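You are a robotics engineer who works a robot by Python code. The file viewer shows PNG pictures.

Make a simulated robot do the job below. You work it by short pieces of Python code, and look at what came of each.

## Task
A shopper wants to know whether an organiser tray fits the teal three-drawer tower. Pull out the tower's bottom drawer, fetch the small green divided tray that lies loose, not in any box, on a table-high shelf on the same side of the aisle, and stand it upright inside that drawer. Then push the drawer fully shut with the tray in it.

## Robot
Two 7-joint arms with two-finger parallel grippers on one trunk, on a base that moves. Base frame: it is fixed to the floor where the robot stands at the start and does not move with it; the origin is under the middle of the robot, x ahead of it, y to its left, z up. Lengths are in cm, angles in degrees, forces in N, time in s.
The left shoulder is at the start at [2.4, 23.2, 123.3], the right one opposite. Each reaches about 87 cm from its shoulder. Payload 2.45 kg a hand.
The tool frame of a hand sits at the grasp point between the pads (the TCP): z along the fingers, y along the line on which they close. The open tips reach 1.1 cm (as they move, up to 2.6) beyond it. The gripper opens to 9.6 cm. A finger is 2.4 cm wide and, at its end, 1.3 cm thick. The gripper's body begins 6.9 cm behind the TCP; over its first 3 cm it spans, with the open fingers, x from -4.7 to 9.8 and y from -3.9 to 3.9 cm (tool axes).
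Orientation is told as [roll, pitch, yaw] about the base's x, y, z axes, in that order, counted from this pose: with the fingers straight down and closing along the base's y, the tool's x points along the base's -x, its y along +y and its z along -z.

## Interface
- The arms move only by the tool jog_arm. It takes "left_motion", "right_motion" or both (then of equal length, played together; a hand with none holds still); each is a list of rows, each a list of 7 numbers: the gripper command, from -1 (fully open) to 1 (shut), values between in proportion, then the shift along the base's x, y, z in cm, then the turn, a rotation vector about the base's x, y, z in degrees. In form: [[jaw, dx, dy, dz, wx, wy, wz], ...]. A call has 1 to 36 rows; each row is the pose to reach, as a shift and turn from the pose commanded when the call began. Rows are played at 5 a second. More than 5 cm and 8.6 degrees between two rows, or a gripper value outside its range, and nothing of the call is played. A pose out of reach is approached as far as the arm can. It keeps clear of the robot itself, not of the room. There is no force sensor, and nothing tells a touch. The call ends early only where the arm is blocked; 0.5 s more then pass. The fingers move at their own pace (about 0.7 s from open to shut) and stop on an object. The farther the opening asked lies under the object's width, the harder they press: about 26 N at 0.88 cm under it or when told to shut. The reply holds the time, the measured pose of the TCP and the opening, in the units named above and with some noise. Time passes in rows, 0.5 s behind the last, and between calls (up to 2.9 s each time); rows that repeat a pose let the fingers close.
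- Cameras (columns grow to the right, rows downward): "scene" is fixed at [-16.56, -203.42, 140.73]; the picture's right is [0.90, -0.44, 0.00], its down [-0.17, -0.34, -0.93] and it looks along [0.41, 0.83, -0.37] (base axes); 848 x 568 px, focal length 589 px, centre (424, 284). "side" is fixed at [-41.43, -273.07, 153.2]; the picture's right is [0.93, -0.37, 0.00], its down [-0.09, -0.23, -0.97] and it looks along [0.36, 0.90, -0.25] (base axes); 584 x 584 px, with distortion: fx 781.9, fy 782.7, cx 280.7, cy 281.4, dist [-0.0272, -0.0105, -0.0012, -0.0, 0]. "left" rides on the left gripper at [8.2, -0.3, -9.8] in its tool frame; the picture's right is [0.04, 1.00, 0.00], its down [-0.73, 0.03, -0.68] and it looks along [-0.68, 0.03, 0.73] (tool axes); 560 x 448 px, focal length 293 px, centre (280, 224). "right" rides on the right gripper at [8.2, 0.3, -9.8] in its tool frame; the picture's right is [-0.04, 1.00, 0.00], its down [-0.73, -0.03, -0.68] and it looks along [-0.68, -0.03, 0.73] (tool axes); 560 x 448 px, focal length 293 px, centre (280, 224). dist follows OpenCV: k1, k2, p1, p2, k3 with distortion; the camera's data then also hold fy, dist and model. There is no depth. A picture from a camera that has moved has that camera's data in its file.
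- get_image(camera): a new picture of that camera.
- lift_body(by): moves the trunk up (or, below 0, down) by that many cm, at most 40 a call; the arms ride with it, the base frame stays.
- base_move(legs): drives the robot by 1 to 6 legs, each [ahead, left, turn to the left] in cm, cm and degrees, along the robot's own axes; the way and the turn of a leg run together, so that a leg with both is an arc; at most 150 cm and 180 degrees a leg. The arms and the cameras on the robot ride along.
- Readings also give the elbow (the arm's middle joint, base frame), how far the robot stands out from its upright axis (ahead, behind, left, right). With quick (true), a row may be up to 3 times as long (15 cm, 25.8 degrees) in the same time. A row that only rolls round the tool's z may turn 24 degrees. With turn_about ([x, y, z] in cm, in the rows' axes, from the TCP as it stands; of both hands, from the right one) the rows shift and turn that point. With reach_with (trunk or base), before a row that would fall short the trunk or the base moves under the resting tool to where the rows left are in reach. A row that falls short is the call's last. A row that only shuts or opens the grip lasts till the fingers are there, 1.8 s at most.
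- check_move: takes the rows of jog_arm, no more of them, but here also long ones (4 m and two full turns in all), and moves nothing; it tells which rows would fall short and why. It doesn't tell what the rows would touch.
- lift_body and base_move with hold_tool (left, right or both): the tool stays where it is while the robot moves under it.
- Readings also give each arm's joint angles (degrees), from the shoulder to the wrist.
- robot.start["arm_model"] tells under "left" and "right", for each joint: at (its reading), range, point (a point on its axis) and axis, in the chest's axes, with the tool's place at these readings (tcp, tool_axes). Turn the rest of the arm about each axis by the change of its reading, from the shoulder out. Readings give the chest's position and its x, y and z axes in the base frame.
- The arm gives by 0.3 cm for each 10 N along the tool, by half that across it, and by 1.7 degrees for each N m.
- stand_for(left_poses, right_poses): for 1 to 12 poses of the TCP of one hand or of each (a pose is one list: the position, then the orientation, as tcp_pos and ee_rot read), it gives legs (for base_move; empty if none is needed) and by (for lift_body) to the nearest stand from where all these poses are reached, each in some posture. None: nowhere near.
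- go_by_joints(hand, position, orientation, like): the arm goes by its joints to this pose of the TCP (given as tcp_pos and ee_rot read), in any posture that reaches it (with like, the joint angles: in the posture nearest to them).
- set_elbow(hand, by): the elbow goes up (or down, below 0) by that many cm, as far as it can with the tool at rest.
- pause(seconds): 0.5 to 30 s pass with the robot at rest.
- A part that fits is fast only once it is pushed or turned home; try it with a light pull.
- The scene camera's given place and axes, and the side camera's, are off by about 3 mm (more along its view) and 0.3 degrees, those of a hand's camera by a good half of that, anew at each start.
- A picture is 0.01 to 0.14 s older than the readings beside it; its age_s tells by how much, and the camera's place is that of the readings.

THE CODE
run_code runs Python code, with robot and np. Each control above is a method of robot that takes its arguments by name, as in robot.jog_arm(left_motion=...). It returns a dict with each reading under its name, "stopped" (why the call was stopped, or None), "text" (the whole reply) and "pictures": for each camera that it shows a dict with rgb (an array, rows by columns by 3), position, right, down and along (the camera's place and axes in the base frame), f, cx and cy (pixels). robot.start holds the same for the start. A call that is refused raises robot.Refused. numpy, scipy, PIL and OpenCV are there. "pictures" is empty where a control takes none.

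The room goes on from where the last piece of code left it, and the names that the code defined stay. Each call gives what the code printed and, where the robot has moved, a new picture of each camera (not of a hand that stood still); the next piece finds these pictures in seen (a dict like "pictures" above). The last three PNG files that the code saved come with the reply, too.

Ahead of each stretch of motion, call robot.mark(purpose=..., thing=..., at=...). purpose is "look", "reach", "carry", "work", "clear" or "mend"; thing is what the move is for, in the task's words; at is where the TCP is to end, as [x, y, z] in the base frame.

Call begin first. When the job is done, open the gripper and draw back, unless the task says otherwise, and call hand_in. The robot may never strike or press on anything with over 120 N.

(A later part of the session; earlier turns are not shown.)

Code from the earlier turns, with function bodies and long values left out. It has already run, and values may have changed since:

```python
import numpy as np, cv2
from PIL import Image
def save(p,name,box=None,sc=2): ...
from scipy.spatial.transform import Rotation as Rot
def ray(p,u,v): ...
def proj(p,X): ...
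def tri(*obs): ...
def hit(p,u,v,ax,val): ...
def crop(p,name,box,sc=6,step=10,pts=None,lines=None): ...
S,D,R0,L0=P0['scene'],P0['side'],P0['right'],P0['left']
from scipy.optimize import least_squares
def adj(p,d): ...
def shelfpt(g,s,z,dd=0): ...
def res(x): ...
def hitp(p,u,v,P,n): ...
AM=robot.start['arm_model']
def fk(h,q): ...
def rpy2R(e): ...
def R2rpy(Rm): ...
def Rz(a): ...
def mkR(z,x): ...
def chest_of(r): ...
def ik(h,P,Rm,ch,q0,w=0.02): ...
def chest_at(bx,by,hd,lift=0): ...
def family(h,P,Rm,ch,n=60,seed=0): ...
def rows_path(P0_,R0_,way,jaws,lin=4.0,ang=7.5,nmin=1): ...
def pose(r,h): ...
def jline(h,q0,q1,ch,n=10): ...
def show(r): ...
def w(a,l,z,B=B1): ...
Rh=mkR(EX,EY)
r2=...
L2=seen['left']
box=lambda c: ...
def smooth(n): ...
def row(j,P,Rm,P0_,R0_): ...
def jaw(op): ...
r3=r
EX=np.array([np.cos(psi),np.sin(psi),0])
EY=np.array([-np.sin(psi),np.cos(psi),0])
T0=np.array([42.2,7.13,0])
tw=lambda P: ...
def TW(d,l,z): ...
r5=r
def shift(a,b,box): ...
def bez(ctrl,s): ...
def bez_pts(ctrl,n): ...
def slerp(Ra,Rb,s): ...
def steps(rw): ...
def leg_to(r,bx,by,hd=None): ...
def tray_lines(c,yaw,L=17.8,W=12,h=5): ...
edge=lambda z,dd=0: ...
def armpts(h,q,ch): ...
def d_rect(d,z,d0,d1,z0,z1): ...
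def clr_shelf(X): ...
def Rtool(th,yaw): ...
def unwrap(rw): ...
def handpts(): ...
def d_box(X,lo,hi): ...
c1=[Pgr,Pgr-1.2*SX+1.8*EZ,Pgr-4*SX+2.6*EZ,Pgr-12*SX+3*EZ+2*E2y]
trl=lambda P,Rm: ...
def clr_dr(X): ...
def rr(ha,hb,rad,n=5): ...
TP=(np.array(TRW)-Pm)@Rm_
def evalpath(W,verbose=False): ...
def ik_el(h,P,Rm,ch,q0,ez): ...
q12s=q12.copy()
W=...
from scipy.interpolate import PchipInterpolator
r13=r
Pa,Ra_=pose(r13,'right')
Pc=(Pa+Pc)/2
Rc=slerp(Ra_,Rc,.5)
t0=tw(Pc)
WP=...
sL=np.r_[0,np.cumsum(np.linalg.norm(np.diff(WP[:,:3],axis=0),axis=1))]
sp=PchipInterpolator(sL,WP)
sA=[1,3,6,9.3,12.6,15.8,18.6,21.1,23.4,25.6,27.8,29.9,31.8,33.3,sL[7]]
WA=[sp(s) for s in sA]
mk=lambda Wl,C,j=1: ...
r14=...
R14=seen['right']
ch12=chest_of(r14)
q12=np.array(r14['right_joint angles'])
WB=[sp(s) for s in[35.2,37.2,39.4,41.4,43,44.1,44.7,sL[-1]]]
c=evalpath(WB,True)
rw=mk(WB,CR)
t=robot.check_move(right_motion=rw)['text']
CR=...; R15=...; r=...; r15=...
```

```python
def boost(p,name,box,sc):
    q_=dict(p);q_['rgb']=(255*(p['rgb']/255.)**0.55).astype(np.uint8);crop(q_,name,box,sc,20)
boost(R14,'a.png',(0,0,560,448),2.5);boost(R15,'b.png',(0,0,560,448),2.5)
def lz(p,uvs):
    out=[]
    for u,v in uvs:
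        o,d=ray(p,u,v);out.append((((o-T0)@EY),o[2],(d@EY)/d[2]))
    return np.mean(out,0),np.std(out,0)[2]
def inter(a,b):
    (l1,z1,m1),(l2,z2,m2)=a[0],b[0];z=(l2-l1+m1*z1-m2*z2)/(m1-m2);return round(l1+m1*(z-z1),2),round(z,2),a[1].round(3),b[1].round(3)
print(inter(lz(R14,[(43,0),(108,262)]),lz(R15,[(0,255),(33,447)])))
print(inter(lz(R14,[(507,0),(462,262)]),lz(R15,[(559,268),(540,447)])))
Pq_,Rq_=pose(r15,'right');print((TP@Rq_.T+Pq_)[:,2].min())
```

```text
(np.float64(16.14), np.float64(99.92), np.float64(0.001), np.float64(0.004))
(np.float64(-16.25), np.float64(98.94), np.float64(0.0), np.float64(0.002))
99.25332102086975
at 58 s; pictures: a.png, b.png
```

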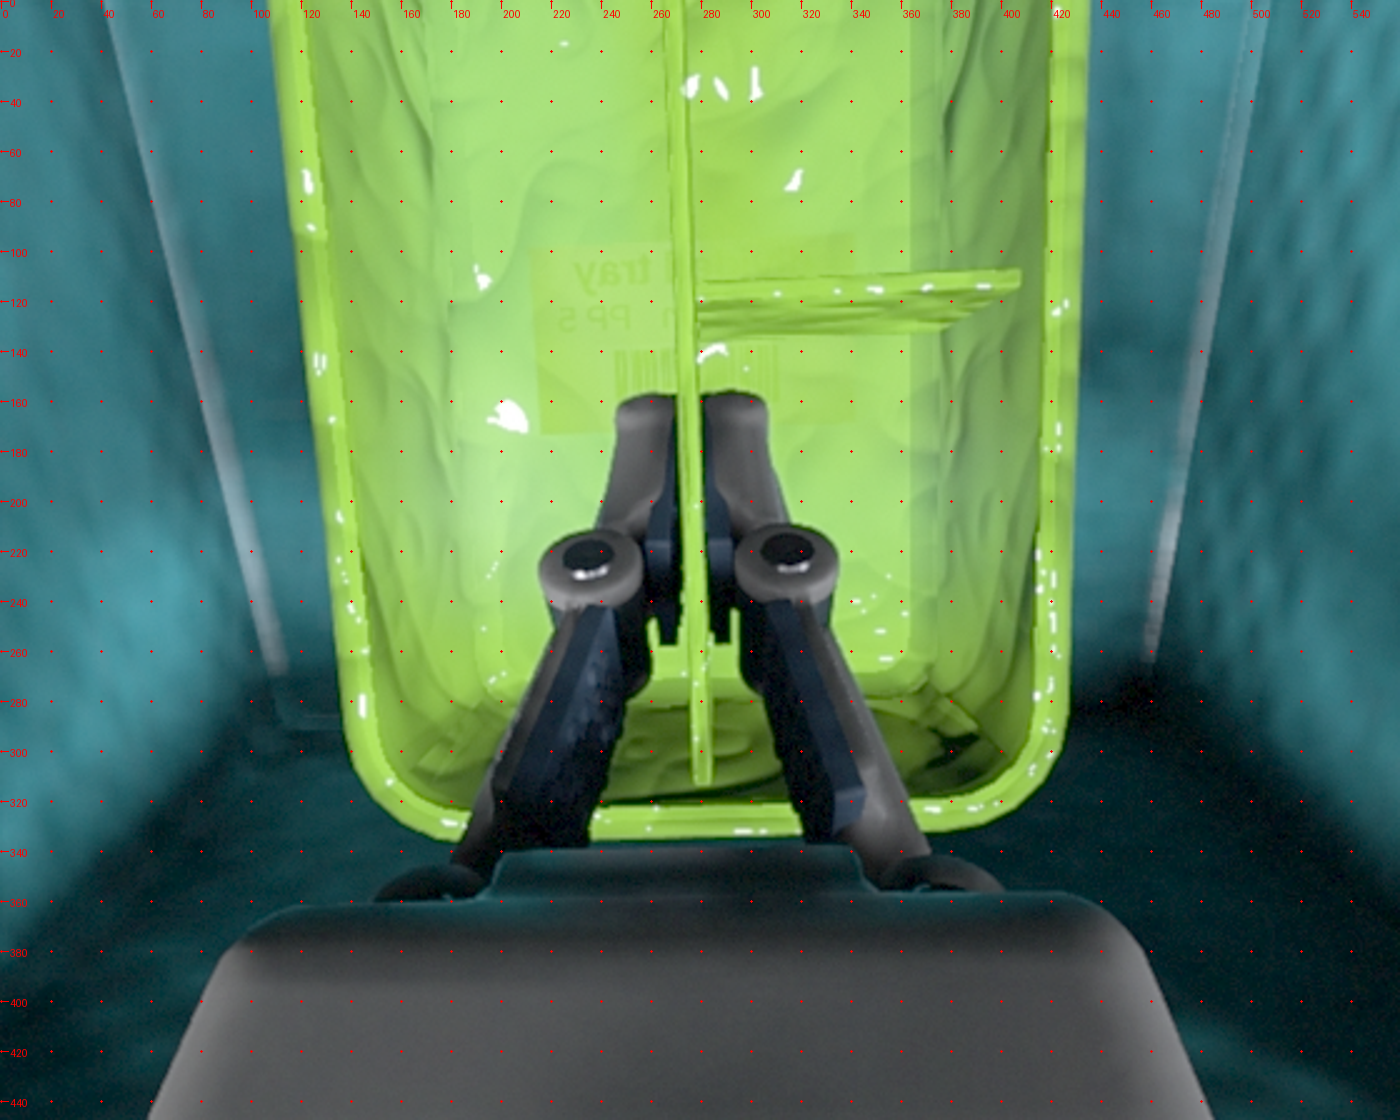

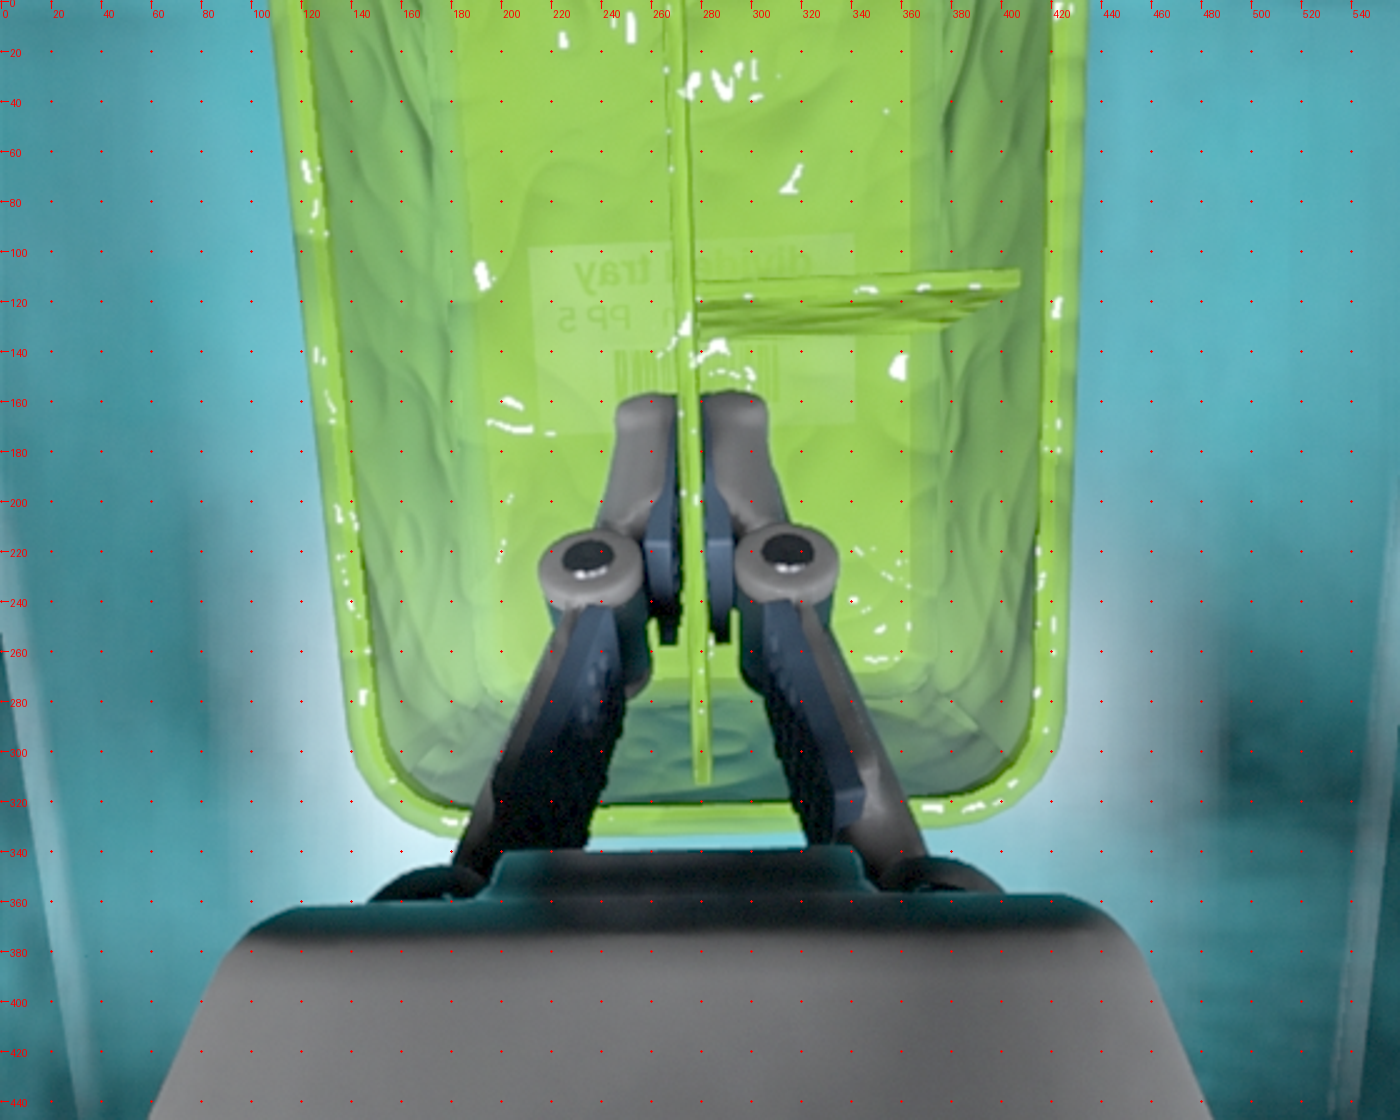

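```python
ch12=chest_of(r15);q12=np.array(r15['right_joint angles'])
WO=np.array([(-5.6,0,103.35,35,0),(-8.0,0,108.2,34,0),(-11.2,0,114.5,34,0),(-15.5,-1,121.5,38,0),(-20.5,-3.5,126,44,0),(-25,-6,128,48,0)])
sO=np.r_[0,np.cumsum(np.linalg.norm(np.diff(WO[:,:3],axis=0),axis=1))];spo=PchipInterpolator(sO,WO)
WC=[spo(sO[-1]*k) for k in(0.03,0.09,0.17,0.28,0.4,0.53,0.66,0.78,0.88,0.96,1)]
TPs=TP.copy();TP=np.array([[0,0,0.]]);c=evalpath(WC,True);TP=TPs
rw=[row(jaw(2.8),*CR,*CR)]*3+mk(WC,CR,jaw(2.8));t=robot.check_move(right_motion=rw)['text'];print(steps(rw),t,min(c))
if t.startswith('every') and min(c)>2:
    robot.mark(purpose='clear',thing='the small green divided tray',at=list(map(float,TW(*WC[-1][:3]))))
    r=robot.jog_arm(right_motion=rw);show(r);r16=r
    CR=(TW(*WC[-1][:3]),Rtool(WC[-1][3],-4.1))
    R16=robot.get_image(camera='right')['pictures']['right']
    rim=(TP@Rq_.T+Pq_);rim=rim[rim[:,2]>104]
    crop(R16,'a.png',(60,0,460,300),3,40,pts=rim[::2])
```

```text
[ -6.    0.  104.3  34.7   0. ] [  79.    2. -105.   58. -126.   56.   72.] arm (2.4, 6.4, 12.2) hand (5.8, 11.6, 3.0) tray (18.5, 16.1, 14.3) low 104.3 elb [-37. -23. 131.]
[ -6.9   0.  106.1  34.3   0. ] [  81.    3. -104.   62. -126.   58.   73.] arm (3.0, 7.7, 12.5) hand (5.1, 11.6, 3.8) tray (17.6, 16.1, 13.1) low 106.1 elb [-37. -24. 132.]
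[ -8.1   0.  108.4  34.    0. ] [  84.    5. -103.   68. -125.   62.   75.] arm (3.9, 9.5, 12.7) hand (5.2, 11.6, 4.9) tray (16.4, 16.1, 11.9) low 108.4 elb [-37. -25. 134.]
[ -9.8   0.  111.8  34.    0. ] [  87.    8. -102.   75. -124.   66.   77.] arm (6.2, 12.0, 13.8) hand (4.5, 11.6, 5.2) tray (14.7, 16.1, 11.2) low 111.8 elb [-37. -27. 136.]
[-11.6  -0.  115.3  34.1   0. ] [  90.   10. -101.   82. -122.   70.   79.] arm (9.5, 14.8, 15.7) hand (4.7, 11.6, 6.5) tray (12.9, 16.1, 11.8) low 115.3 elb [-37. -28. 138.]
[-13.8  -0.5 119.1  36.    0. ] [  94.   13. -100.   91. -122.   74.   83.] arm (12.9, 17.7, 18.6) hand (5.4, 11.5, 9.3) tray (10.8, 15.8, 13.8) low 119.1 elb [-37. -30. 140.]
[-16.3  -1.3 122.4  38.9   0. ] [  97.   16.  -99.   99. -123.   78.   87.] arm (15.9, 20.2, 22.4) hand (7.6, 11.9, 13.0) tray (9.5, 15.8, 16.0) low 122.4 elb [-38. -32. 142.]
[-19.1  -2.8 125.1  42.5   0. ] [ 100.   20.  -98.  109. -125.   82.   92.] arm (18.7, 22.3, 26.6) hand (7.8, 11.8, 15.5) tray (9.2, 15.6, 17.7) low 125.1 elb [-38. -34. 144.]
[-21.7  -4.1 126.7  45.1   0. ] [ 102.   23.  -98.  116. -127.   85.   96.] arm (20.9, 23.8, 29.4) hand (7.4, 11.5, 17.4) tray (9.5, 15.4, 19.9) low 126.7 elb [-39. -36. 145.]
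[-23.9  -5.3 127.6  47.1   0. ] [ 103.   25.  -97.  123. -128.   88.   98.] arm (22.6, 25.0, 31.9) hand (7.6, 11.3, 19.3) tray (10.0, 15.1, 21.9) low 127.6 elb [-40. -37. 145.]
[-25.  -6. 128.  48.   0.] [ 104.   26.  -97.  126. -128.   89.  100.] arm (23.4, 25.5, 33.3) hand (7.8, 11.1, 20.4) tray (10.4, 14.9, 23.0) low 128.0 elb [-40. -38. 146.]
(14, np.float64(4.42), np.float64(3.52)) every row is in reach 2.4
clock: 62.3
left_tcp_pos: [9.13, 23.68, 113.04]
left_ee_rot: [89.8, 0.1, -95.6]
left_opening: 5.57
left_joint angles: [3.8, 45.1, -61.2, 137.7, -64.0, -72.0, -7.7]
left_elbow: [-19.69, 56.62, 111.91]
right_tcp_pos: [16.78, 3.12, 127.87]
right_ee_rot: [-0.1, 47.8, 175.8]
right_opening: 2.81
right_joint angles: [105.7, 26.2, -97.9, 126.2, -126.7, 88.6, 100.9]
right_elbow: [-0.53, -27.4, 146.38]
right joints allow a turn about the tool's z of: [100.0, -310.0]
trunk travel left (down, up): [-54.8, 1.9]
robot x, y, heading: [-29.92, 11.66, -6.1]
stands out: [50.1, 30.8, 53.4, 41.9]
chest position: [-29.5, 11.59, 137.89]
chest axes: [[0.9944, -0.1055, -0.0028], [0.1055, 0.9944, -0.0008], [0.0028, 0.0005, 1.0]]
at 62 s; pictures: scene, right, side, a.png
```

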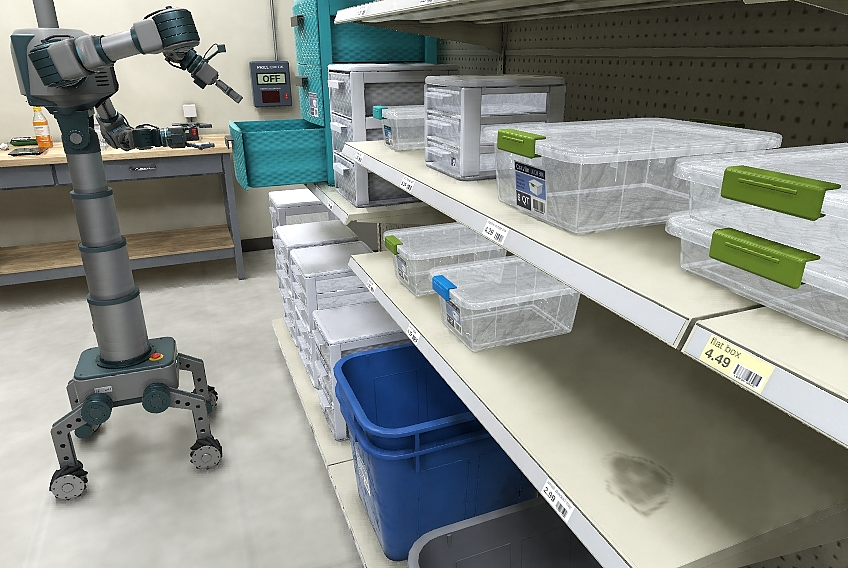

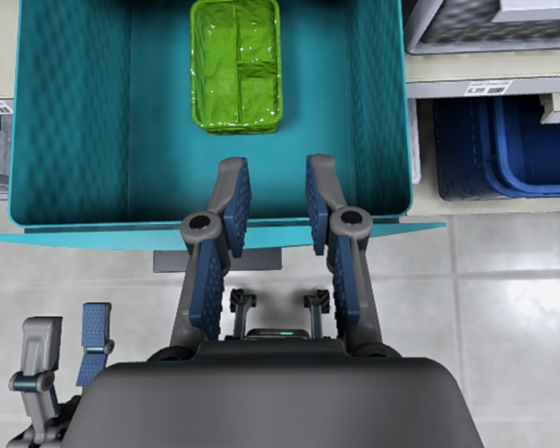

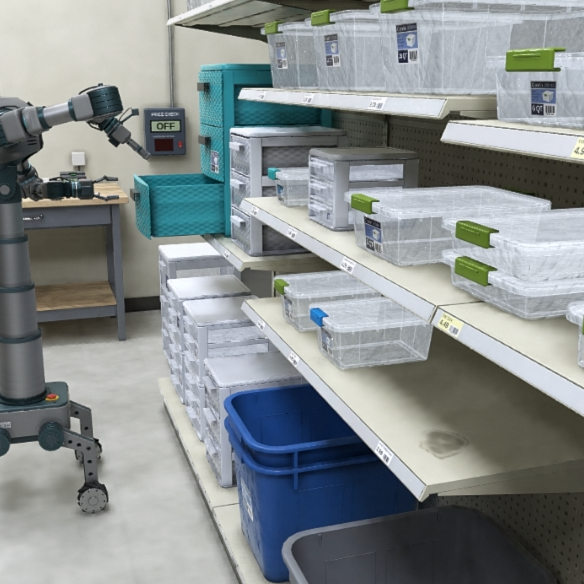

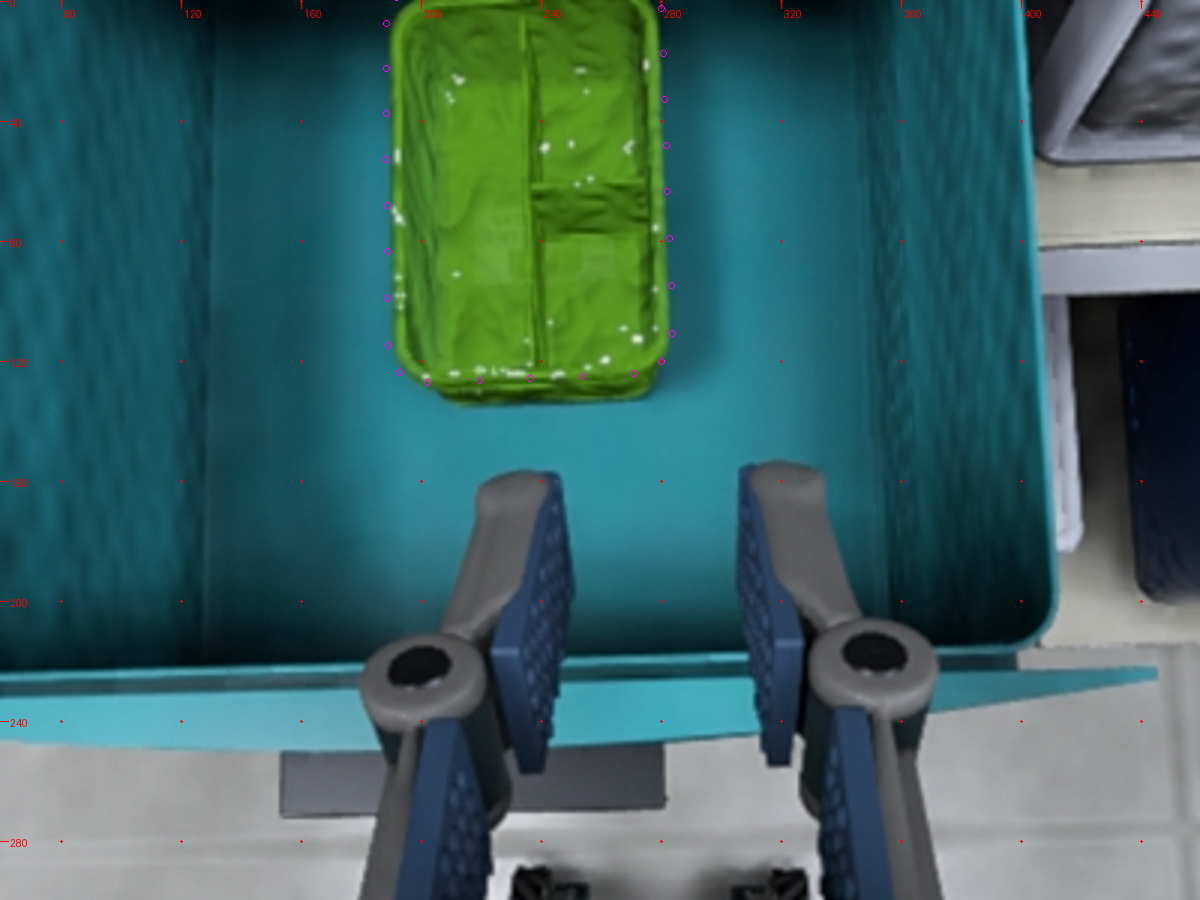

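```python
print('handle now',tw(hit(R16,153,271.5,2,113.6)),tw(hit(R16,281,268.5,2,113.6)))
L3=r3['pictures']['left']
print('handle shut, from left cam',[tw(tri((L2,*a),(L3,*b))[0]) for a,b in[((269,141.3),(253,276.5)),((297.3,142),(302.7,277.8))]])
Pl,Rl=pose(r16,'left');Pl=(Pl+pose(r15,'left')[0])/2
Rh=mkR(EX,EY);zt=112.25
dend=-4.55
c1=[Pl,TW(-34.6,6,112.6),TW(-34.6,0,zt),TW(-31.6,0,zt)]
pa=[bez(c1,s) for s in(0.08,0.24,0.44,0.66,0.85,1.0)]
pb=[TW(d,0,zt) for d in(-30.3,-28.6,-26.3,-23.5,-20.5,-17.5,-14.5,-11.7,-9.3,-7.4,-6.1,-5.3,-4.8,dend)]
rw=[row(1,p,slerp(Rl,Rh,min(1,(k+1)/5)),Pl,Rl) for k,p in enumerate(pa+pb)]
t=robot.check_move(left_motion=rw)['text'];print(steps(rw),t)
```

```text
handle now [-28.35   6.26 113.6 ] [-28.39  -5.48 113.6 ]
Traceback (most recent call last):
  File "code40", line 3, in <module>
    L3=r3['pictures']['left']
       ~~~~~~~~~~~~~~^^^^^^^^
KeyError: 'left'
at 62 s; pictures: none, as the robot has not moved
```

```python
def cam_at(pref,rref,r,h):
    Pa,Ra=pose(rref,h);Pb,Rb=pose(r,h);M=Rb@Ra.T;q_=dict(pref)
    q_['position']=Pb+M@(pref['position']-Pa)
    for k in('right','down','along'):q_[k]=M@pref[k]
    return q_
L3=cam_at(L2,r2,r3,'left')
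print('handle shut, from left cam',[tw(tri((L2,*a),(L3,*b))[0]) for a,b in[((269,141.3),(253,276.5)),((297.3,142),(302.7,277.8))]])
print('tcp at grip / at end of pull',tw(pose(r3,'left')[0]),tw(pose(r5,'left')[0]))
Pl,Rl=pose(r16,'left');Pl=(Pl+pose(r15,'left')[0])/2
Rh=mkR(EX,EY);zt=112.25
dend=-4.55
c1=[Pl,TW(-34.6,6,112.6),TW(-34.6,0,zt),TW(-31.6,0,zt)]
pa=[bez(c1,s) for s in(0.08,0.24,0.44,0.66,0.85,1.0)]
pb=[TW(d,0,zt) for d in(-30.3,-28.6,-26.3,-23.5,-20.5,-17.5,-14.5,-11.7,-9.3,-7.4,-6.1,-5.3,-4.8,dend)]
rw=[row(1,p,slerp(Rl,Rh,min(1,(k+1)/5)),Pl,Rl) for k,p in enumerate(pa+pb)]
t=robot.check_move(left_motion=rw)['text'];print(steps(rw),t,[tw(p) for p in pa])
```

```text
handle shut, from left cam [array([ -2.02,  -6.06, 110.83]), array([ -2.08,  -5.98, 113.78])]
tcp at grip / at end of pull [-2.8700e+00 -6.0000e-02  1.1215e+02] [-2.9240e+01 -4.0000e-02  1.1225e+02]
(20, np.float64(3.75), np.float64(0.3)) every row is in reach [array([-34.26,  12.24, 112.93]), array([-34.37,   8.71, 112.74]), array([-34.27,   4.97, 112.53]), array([-33.72,   1.93, 112.36]), array([-32.76,   0.39, 112.27]), array([-31.6 ,   0.  , 112.25])]
at 62 s; pictures: scene, side
```

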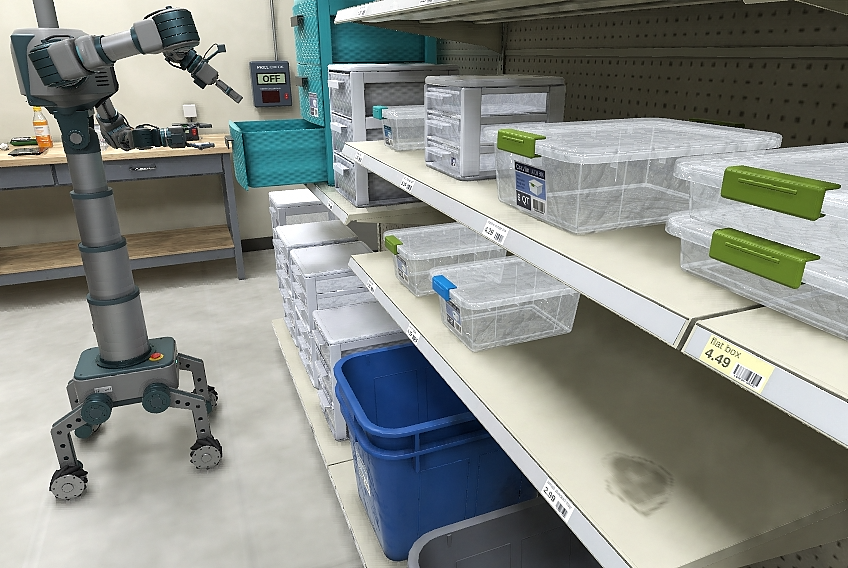

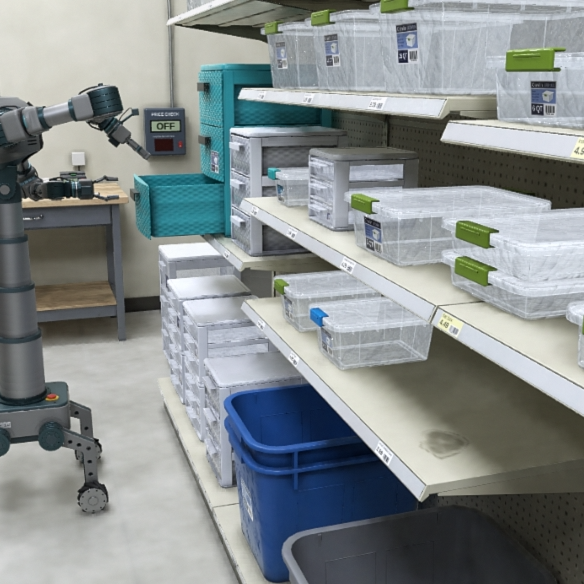

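```python
dend=-4.4;pb[-1]=TW(dend,0,zt)
rw=[row(1,p,slerp(Rl,Rh,min(1,(k+1)/5)),Pl,Rl) for k,p in enumerate(pa+pb)]
robot.mark(purpose='work',thing="the teal tower's bottom drawer",at=list(map(float,pb[-1])))
r=robot.jog_arm(left_motion=rw);show(r);r17=r;CL=(pb[-1].copy(),Rh)
print(tw(pose(r,'left')[0]))
S17=robot.get_image(camera='scene')['pictures']['scene'];D17=robot.get_image(camera='side')['pictures']['side']
def pair(a,b,box,sc,name):
    A=Image.fromarray(a['rgb']).crop(box);B=Image.fromarray(b['rgb']).crop(box);w_,h_=A.size
    im=Image.new('RGB',(2*w_+2,h_));im.paste(A,(0,0));im.paste(B,(w_+2,0));im.resize((im.width*sc,im.height*sc),Image.BICUBIC).save(name)
pair(S,S17,(285,85,345,195),9,'a.png');pair(D,D17,(185,140,240,245),9,'b.png')
```

```text
clock: 66.6
left_tcp_pos: [37.32, 7.42, 112.27]
left_ee_rot: [90.0, 0.2, -94.2]
left_opening: 0.0
left_joint angles: [37.2, 7.1, -53.3, 77.3, -52.3, -51.0, -7.6]
left_elbow: [-3.13, 34.08, 111.94]
right_tcp_pos: [16.56, 2.95, 127.98]
right_ee_rot: [-0.1, 48.0, 175.7]
right_opening: 2.81
right_joint angles: [105.7, 26.2, -97.9, 126.4, -126.8, 88.8, 101.1]
right_elbow: [-0.63, -27.67, 146.16]
left joints allow a turn about the tool's z of: [220.0, -180.0]
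trunk travel left (down, up): [-54.8, 1.9]
robot x, y, heading: [-29.91, 11.66, -6.0]
stands out: [69.8, 30.7, 32.8, 42.0]
chest position: [-29.5, 11.55, 138.05]
chest axes: [[0.9944, -0.1054, -0.0019], [0.1054, 0.9944, 0.0002], [0.0019, -0.0004, 1.0]]
[-4.8900e+00 -6.0000e-02  1.1227e+02]
at 67 s; pictures: scene, left, side, a.png, b.png
```

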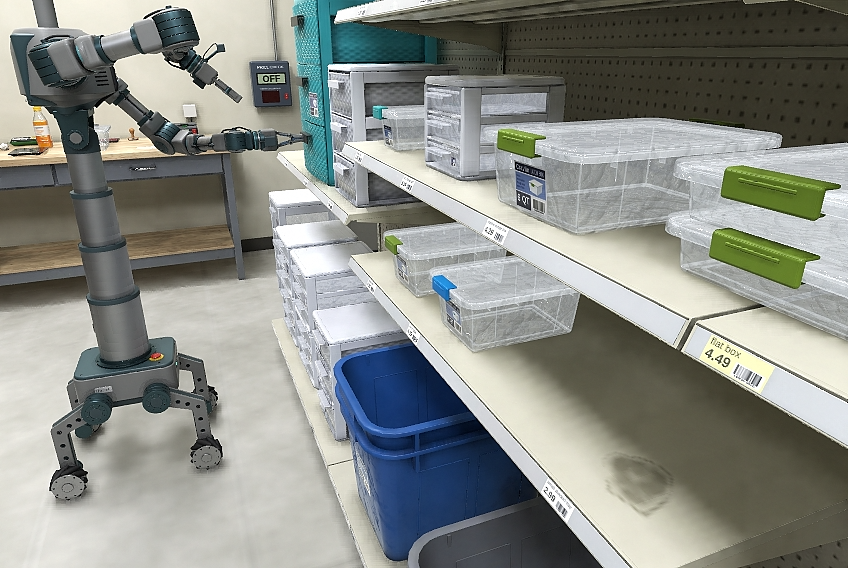

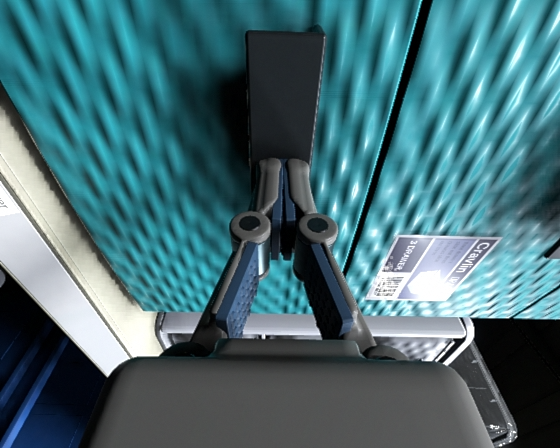

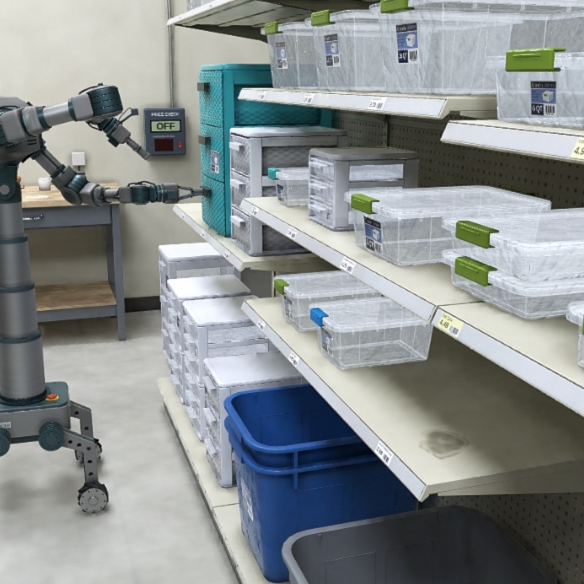

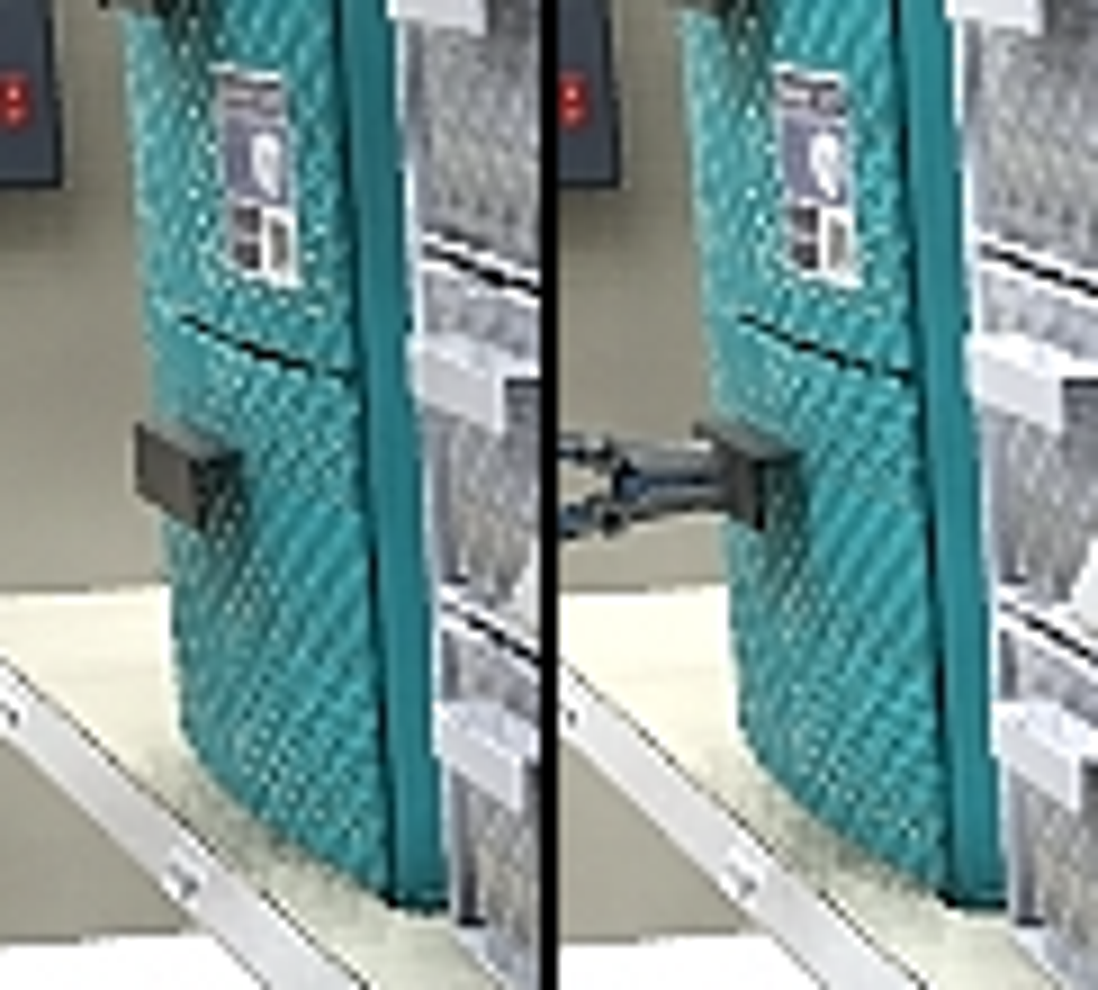

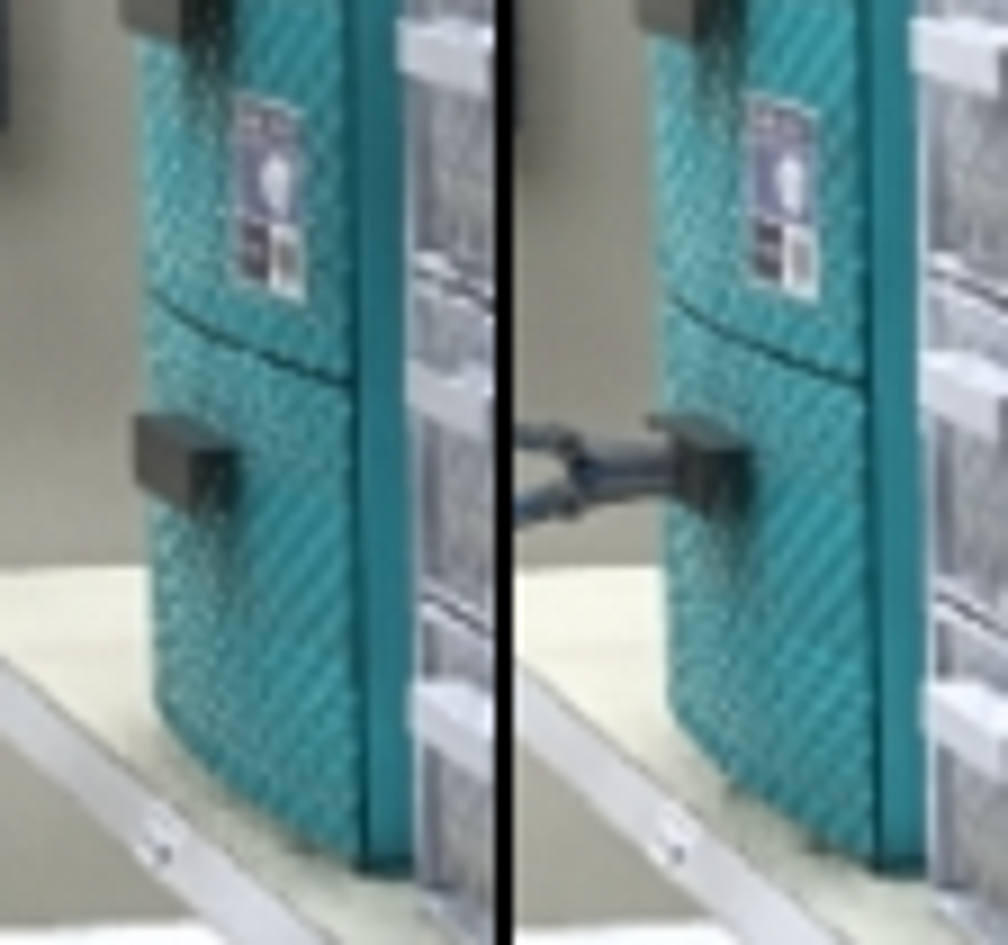

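```python
Pe=TW(-20,3,112.25)
pts,u=bez_pts([CL[0],TW(-12,0,112.25),Pe],7)
js=[1,0.6,0,-0.6,-1,-1,-1]
rwl=[row(j,p,Rh,*CL) for j,p in zip(js,pts)]
rwr=[[-1,0,0,0,0,0,0] for _ in js]
robot.mark(purpose='clear',thing="the teal tower's bottom drawer",at=list(map(float,Pe)))
r=robot.jog_arm(left_motion=rwl,right_motion=rwr);show(r);r18=r
S18=robot.get_image(camera='scene')['pictures']['scene'];D18=robot.get_image(camera='side')['pictures']['side'];L18=robot.get_image(camera='left')['pictures']['left']
pair(S,S18,(285,60,345,195),7,'a.png')
g=lambda p:cv2.GaussianBlur(cv2.cvtColor(p['rgb'],cv2.COLOR_RGB2GRAY).astype(np.float32),(0,0),1.0)
a,b=g(S),g(S18);b*=np.median(a[:,430:])/np.median(b[:,430:])
Image.fromarray(np.dstack([a,b,b]).clip(0,255).astype(np.uint8)).save('b.png')
crop(L18,'c.png',(0,0,560,340),2.4,40,lines=[box(TW(-2.05,0,112.3)),box(TW(-2.05,0,131.3))])
def sh(a,b,bx):
    A,B=g(a)[bx[1]:bx[3],bx[0]:bx[2]],g(b)[bx[1]:bx[3],bx[0]:bx[2]]
    return cv2.findTransformECC(A,B,np.eye(2,3,dtype=np.float32),cv2.MOTION_TRANSLATION)[1][:,2].round(2)
print('px shift: bottom drawer',sh(S,S18,(295,128,324,172)),'middle drawer',sh(S,S18,(296,72,324,119)))
```

```text
clock: 69.1
left_tcp_pos: [22.55, 11.51, 112.15]
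left_ee_rot: [90.2, -0.1, -94.0]
left_opening: 9.59
left_joint angles: [20.6, 18.9, -57.7, 110.0, -55.7, -65.4, -14.9]
left_elbow: [-11.12, 41.81, 107.52]
right_tcp_pos: [16.77, 3.02, 127.92]
right_ee_rot: [-0.1, 48.0, 175.7]
right_opening: 9.57
right_joint angles: [105.7, 26.1, -97.8, 126.3, -126.8, 88.8, 101.0]
right_elbow: [-0.63, -27.67, 146.16]
left joints allow a turn about the tool's z of: [230.0, -200.0]
right joints allow a turn about the tool's z of: [100.0, -310.0]
trunk travel left (down, up): [-54.8, 1.9]
robot x, y, heading: [-29.92, 11.65, -6.0]
stands out: [53.1, 30.7, 39.1, 42.0]
chest position: [-29.34, 11.53, 137.92]
chest axes: [[0.9944, -0.1054, -0.0034], [0.1054, 0.9944, 0.0], [0.0033, -0.0004, 1.0]]
px shift: bottom drawer [0.33 0.14] middle drawer [0.56 0.06]
at 69 s; pictures: scene, right, left, side, a.png, b.png, c.png
```

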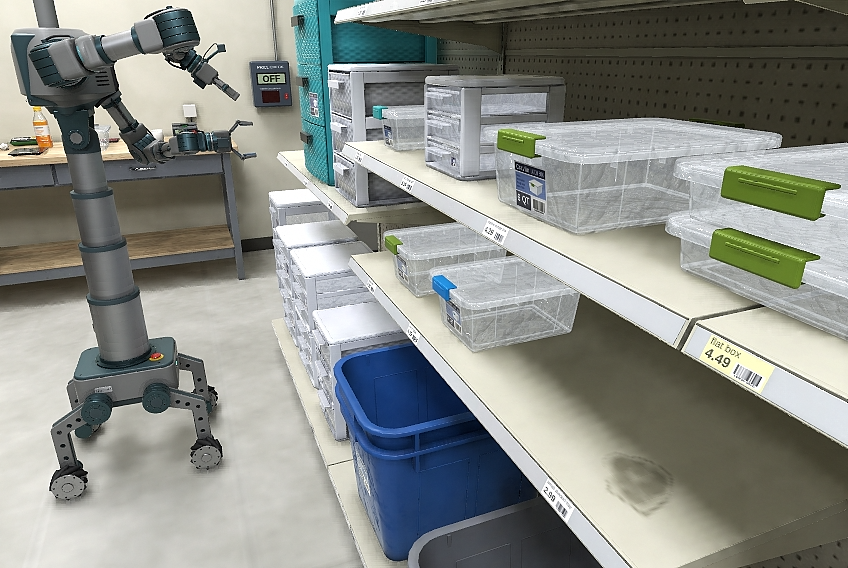

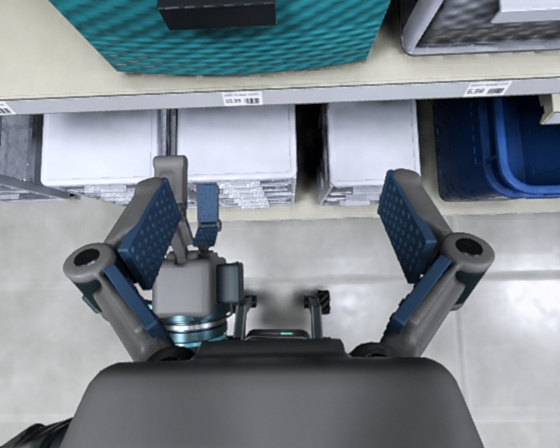

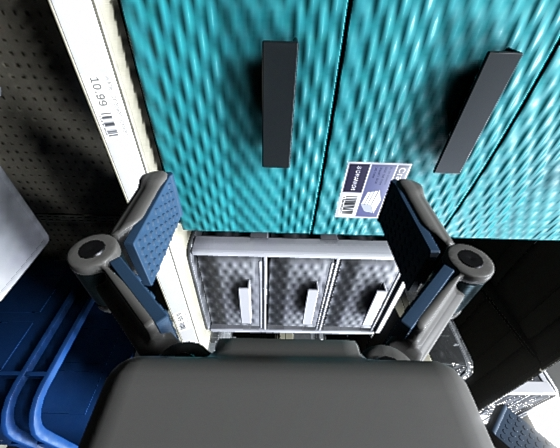

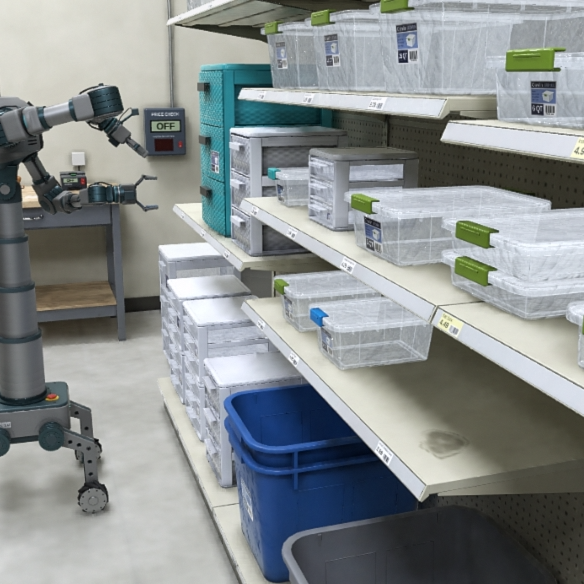

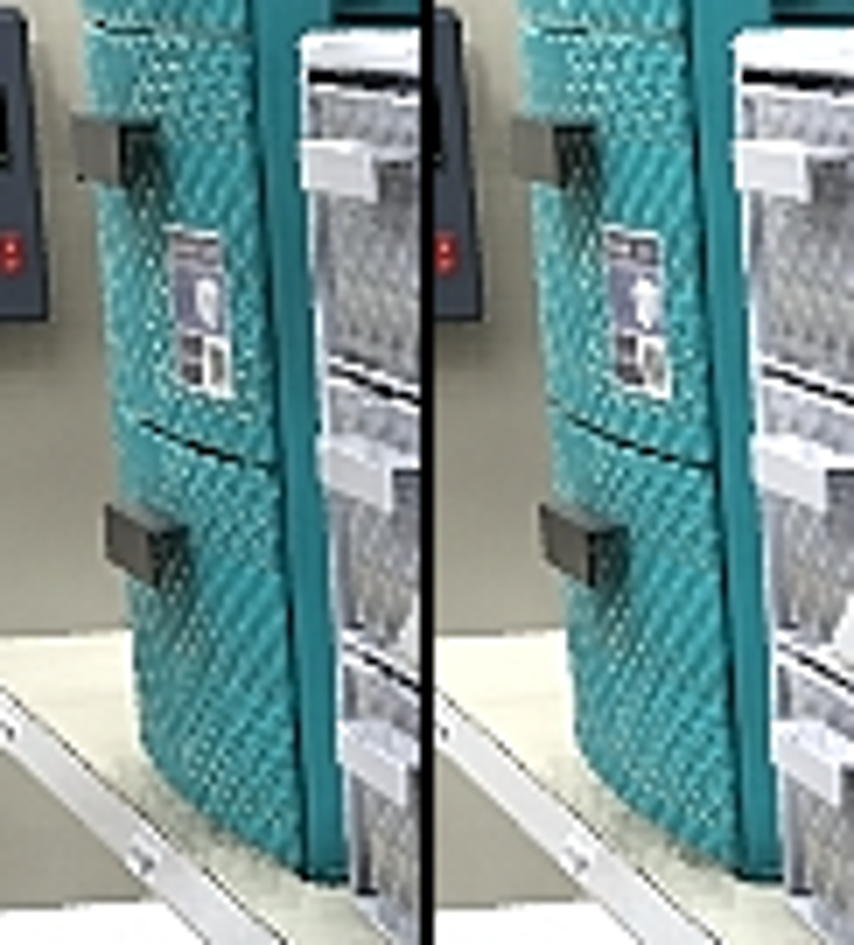

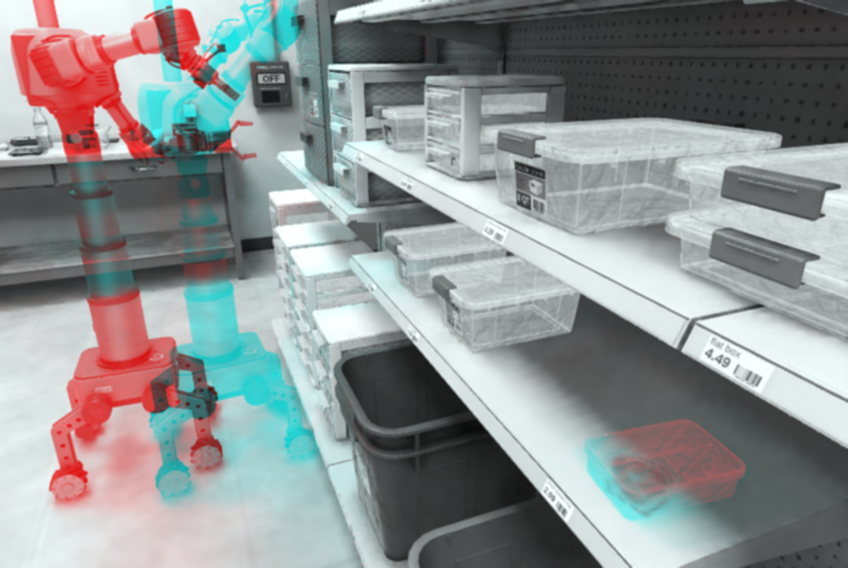

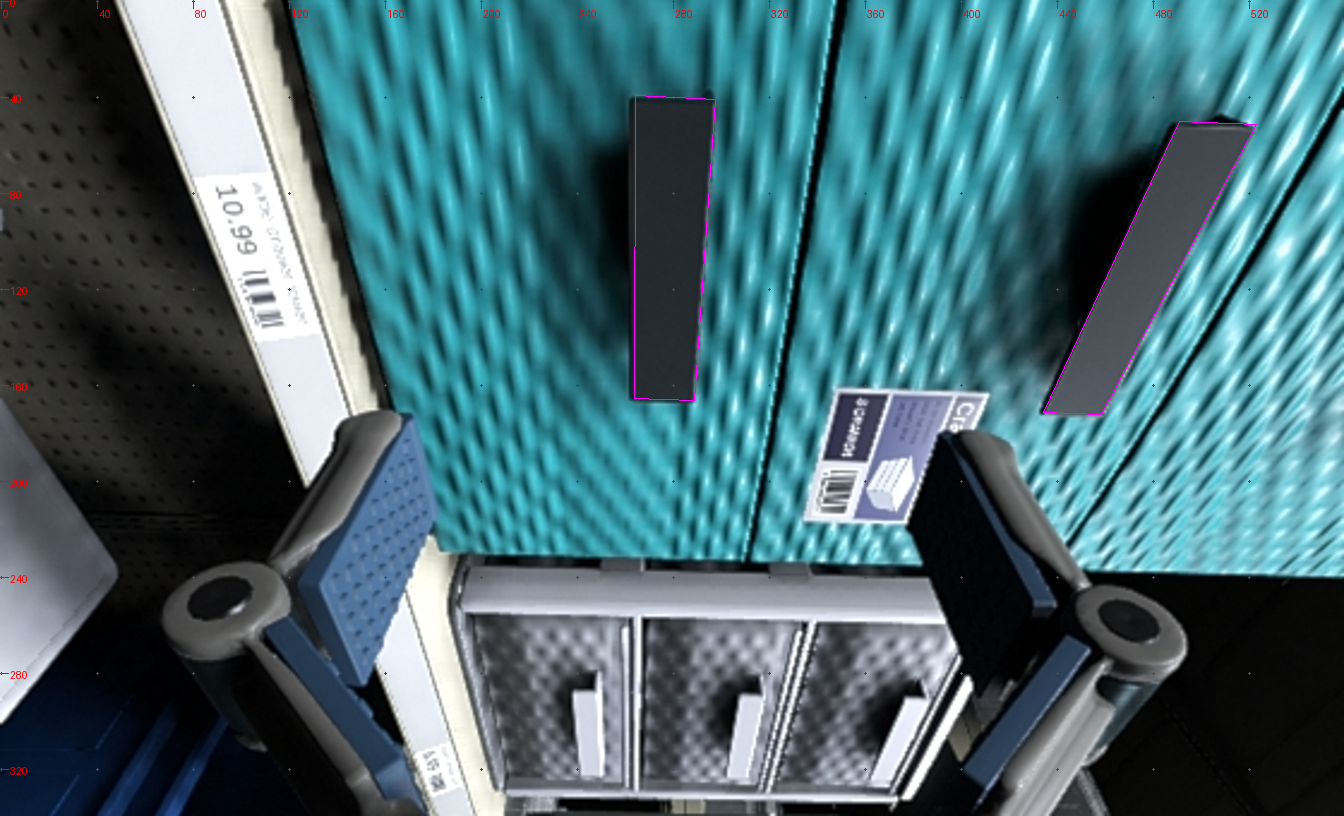

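Request:
hand_in()

```text
Handed in.
```

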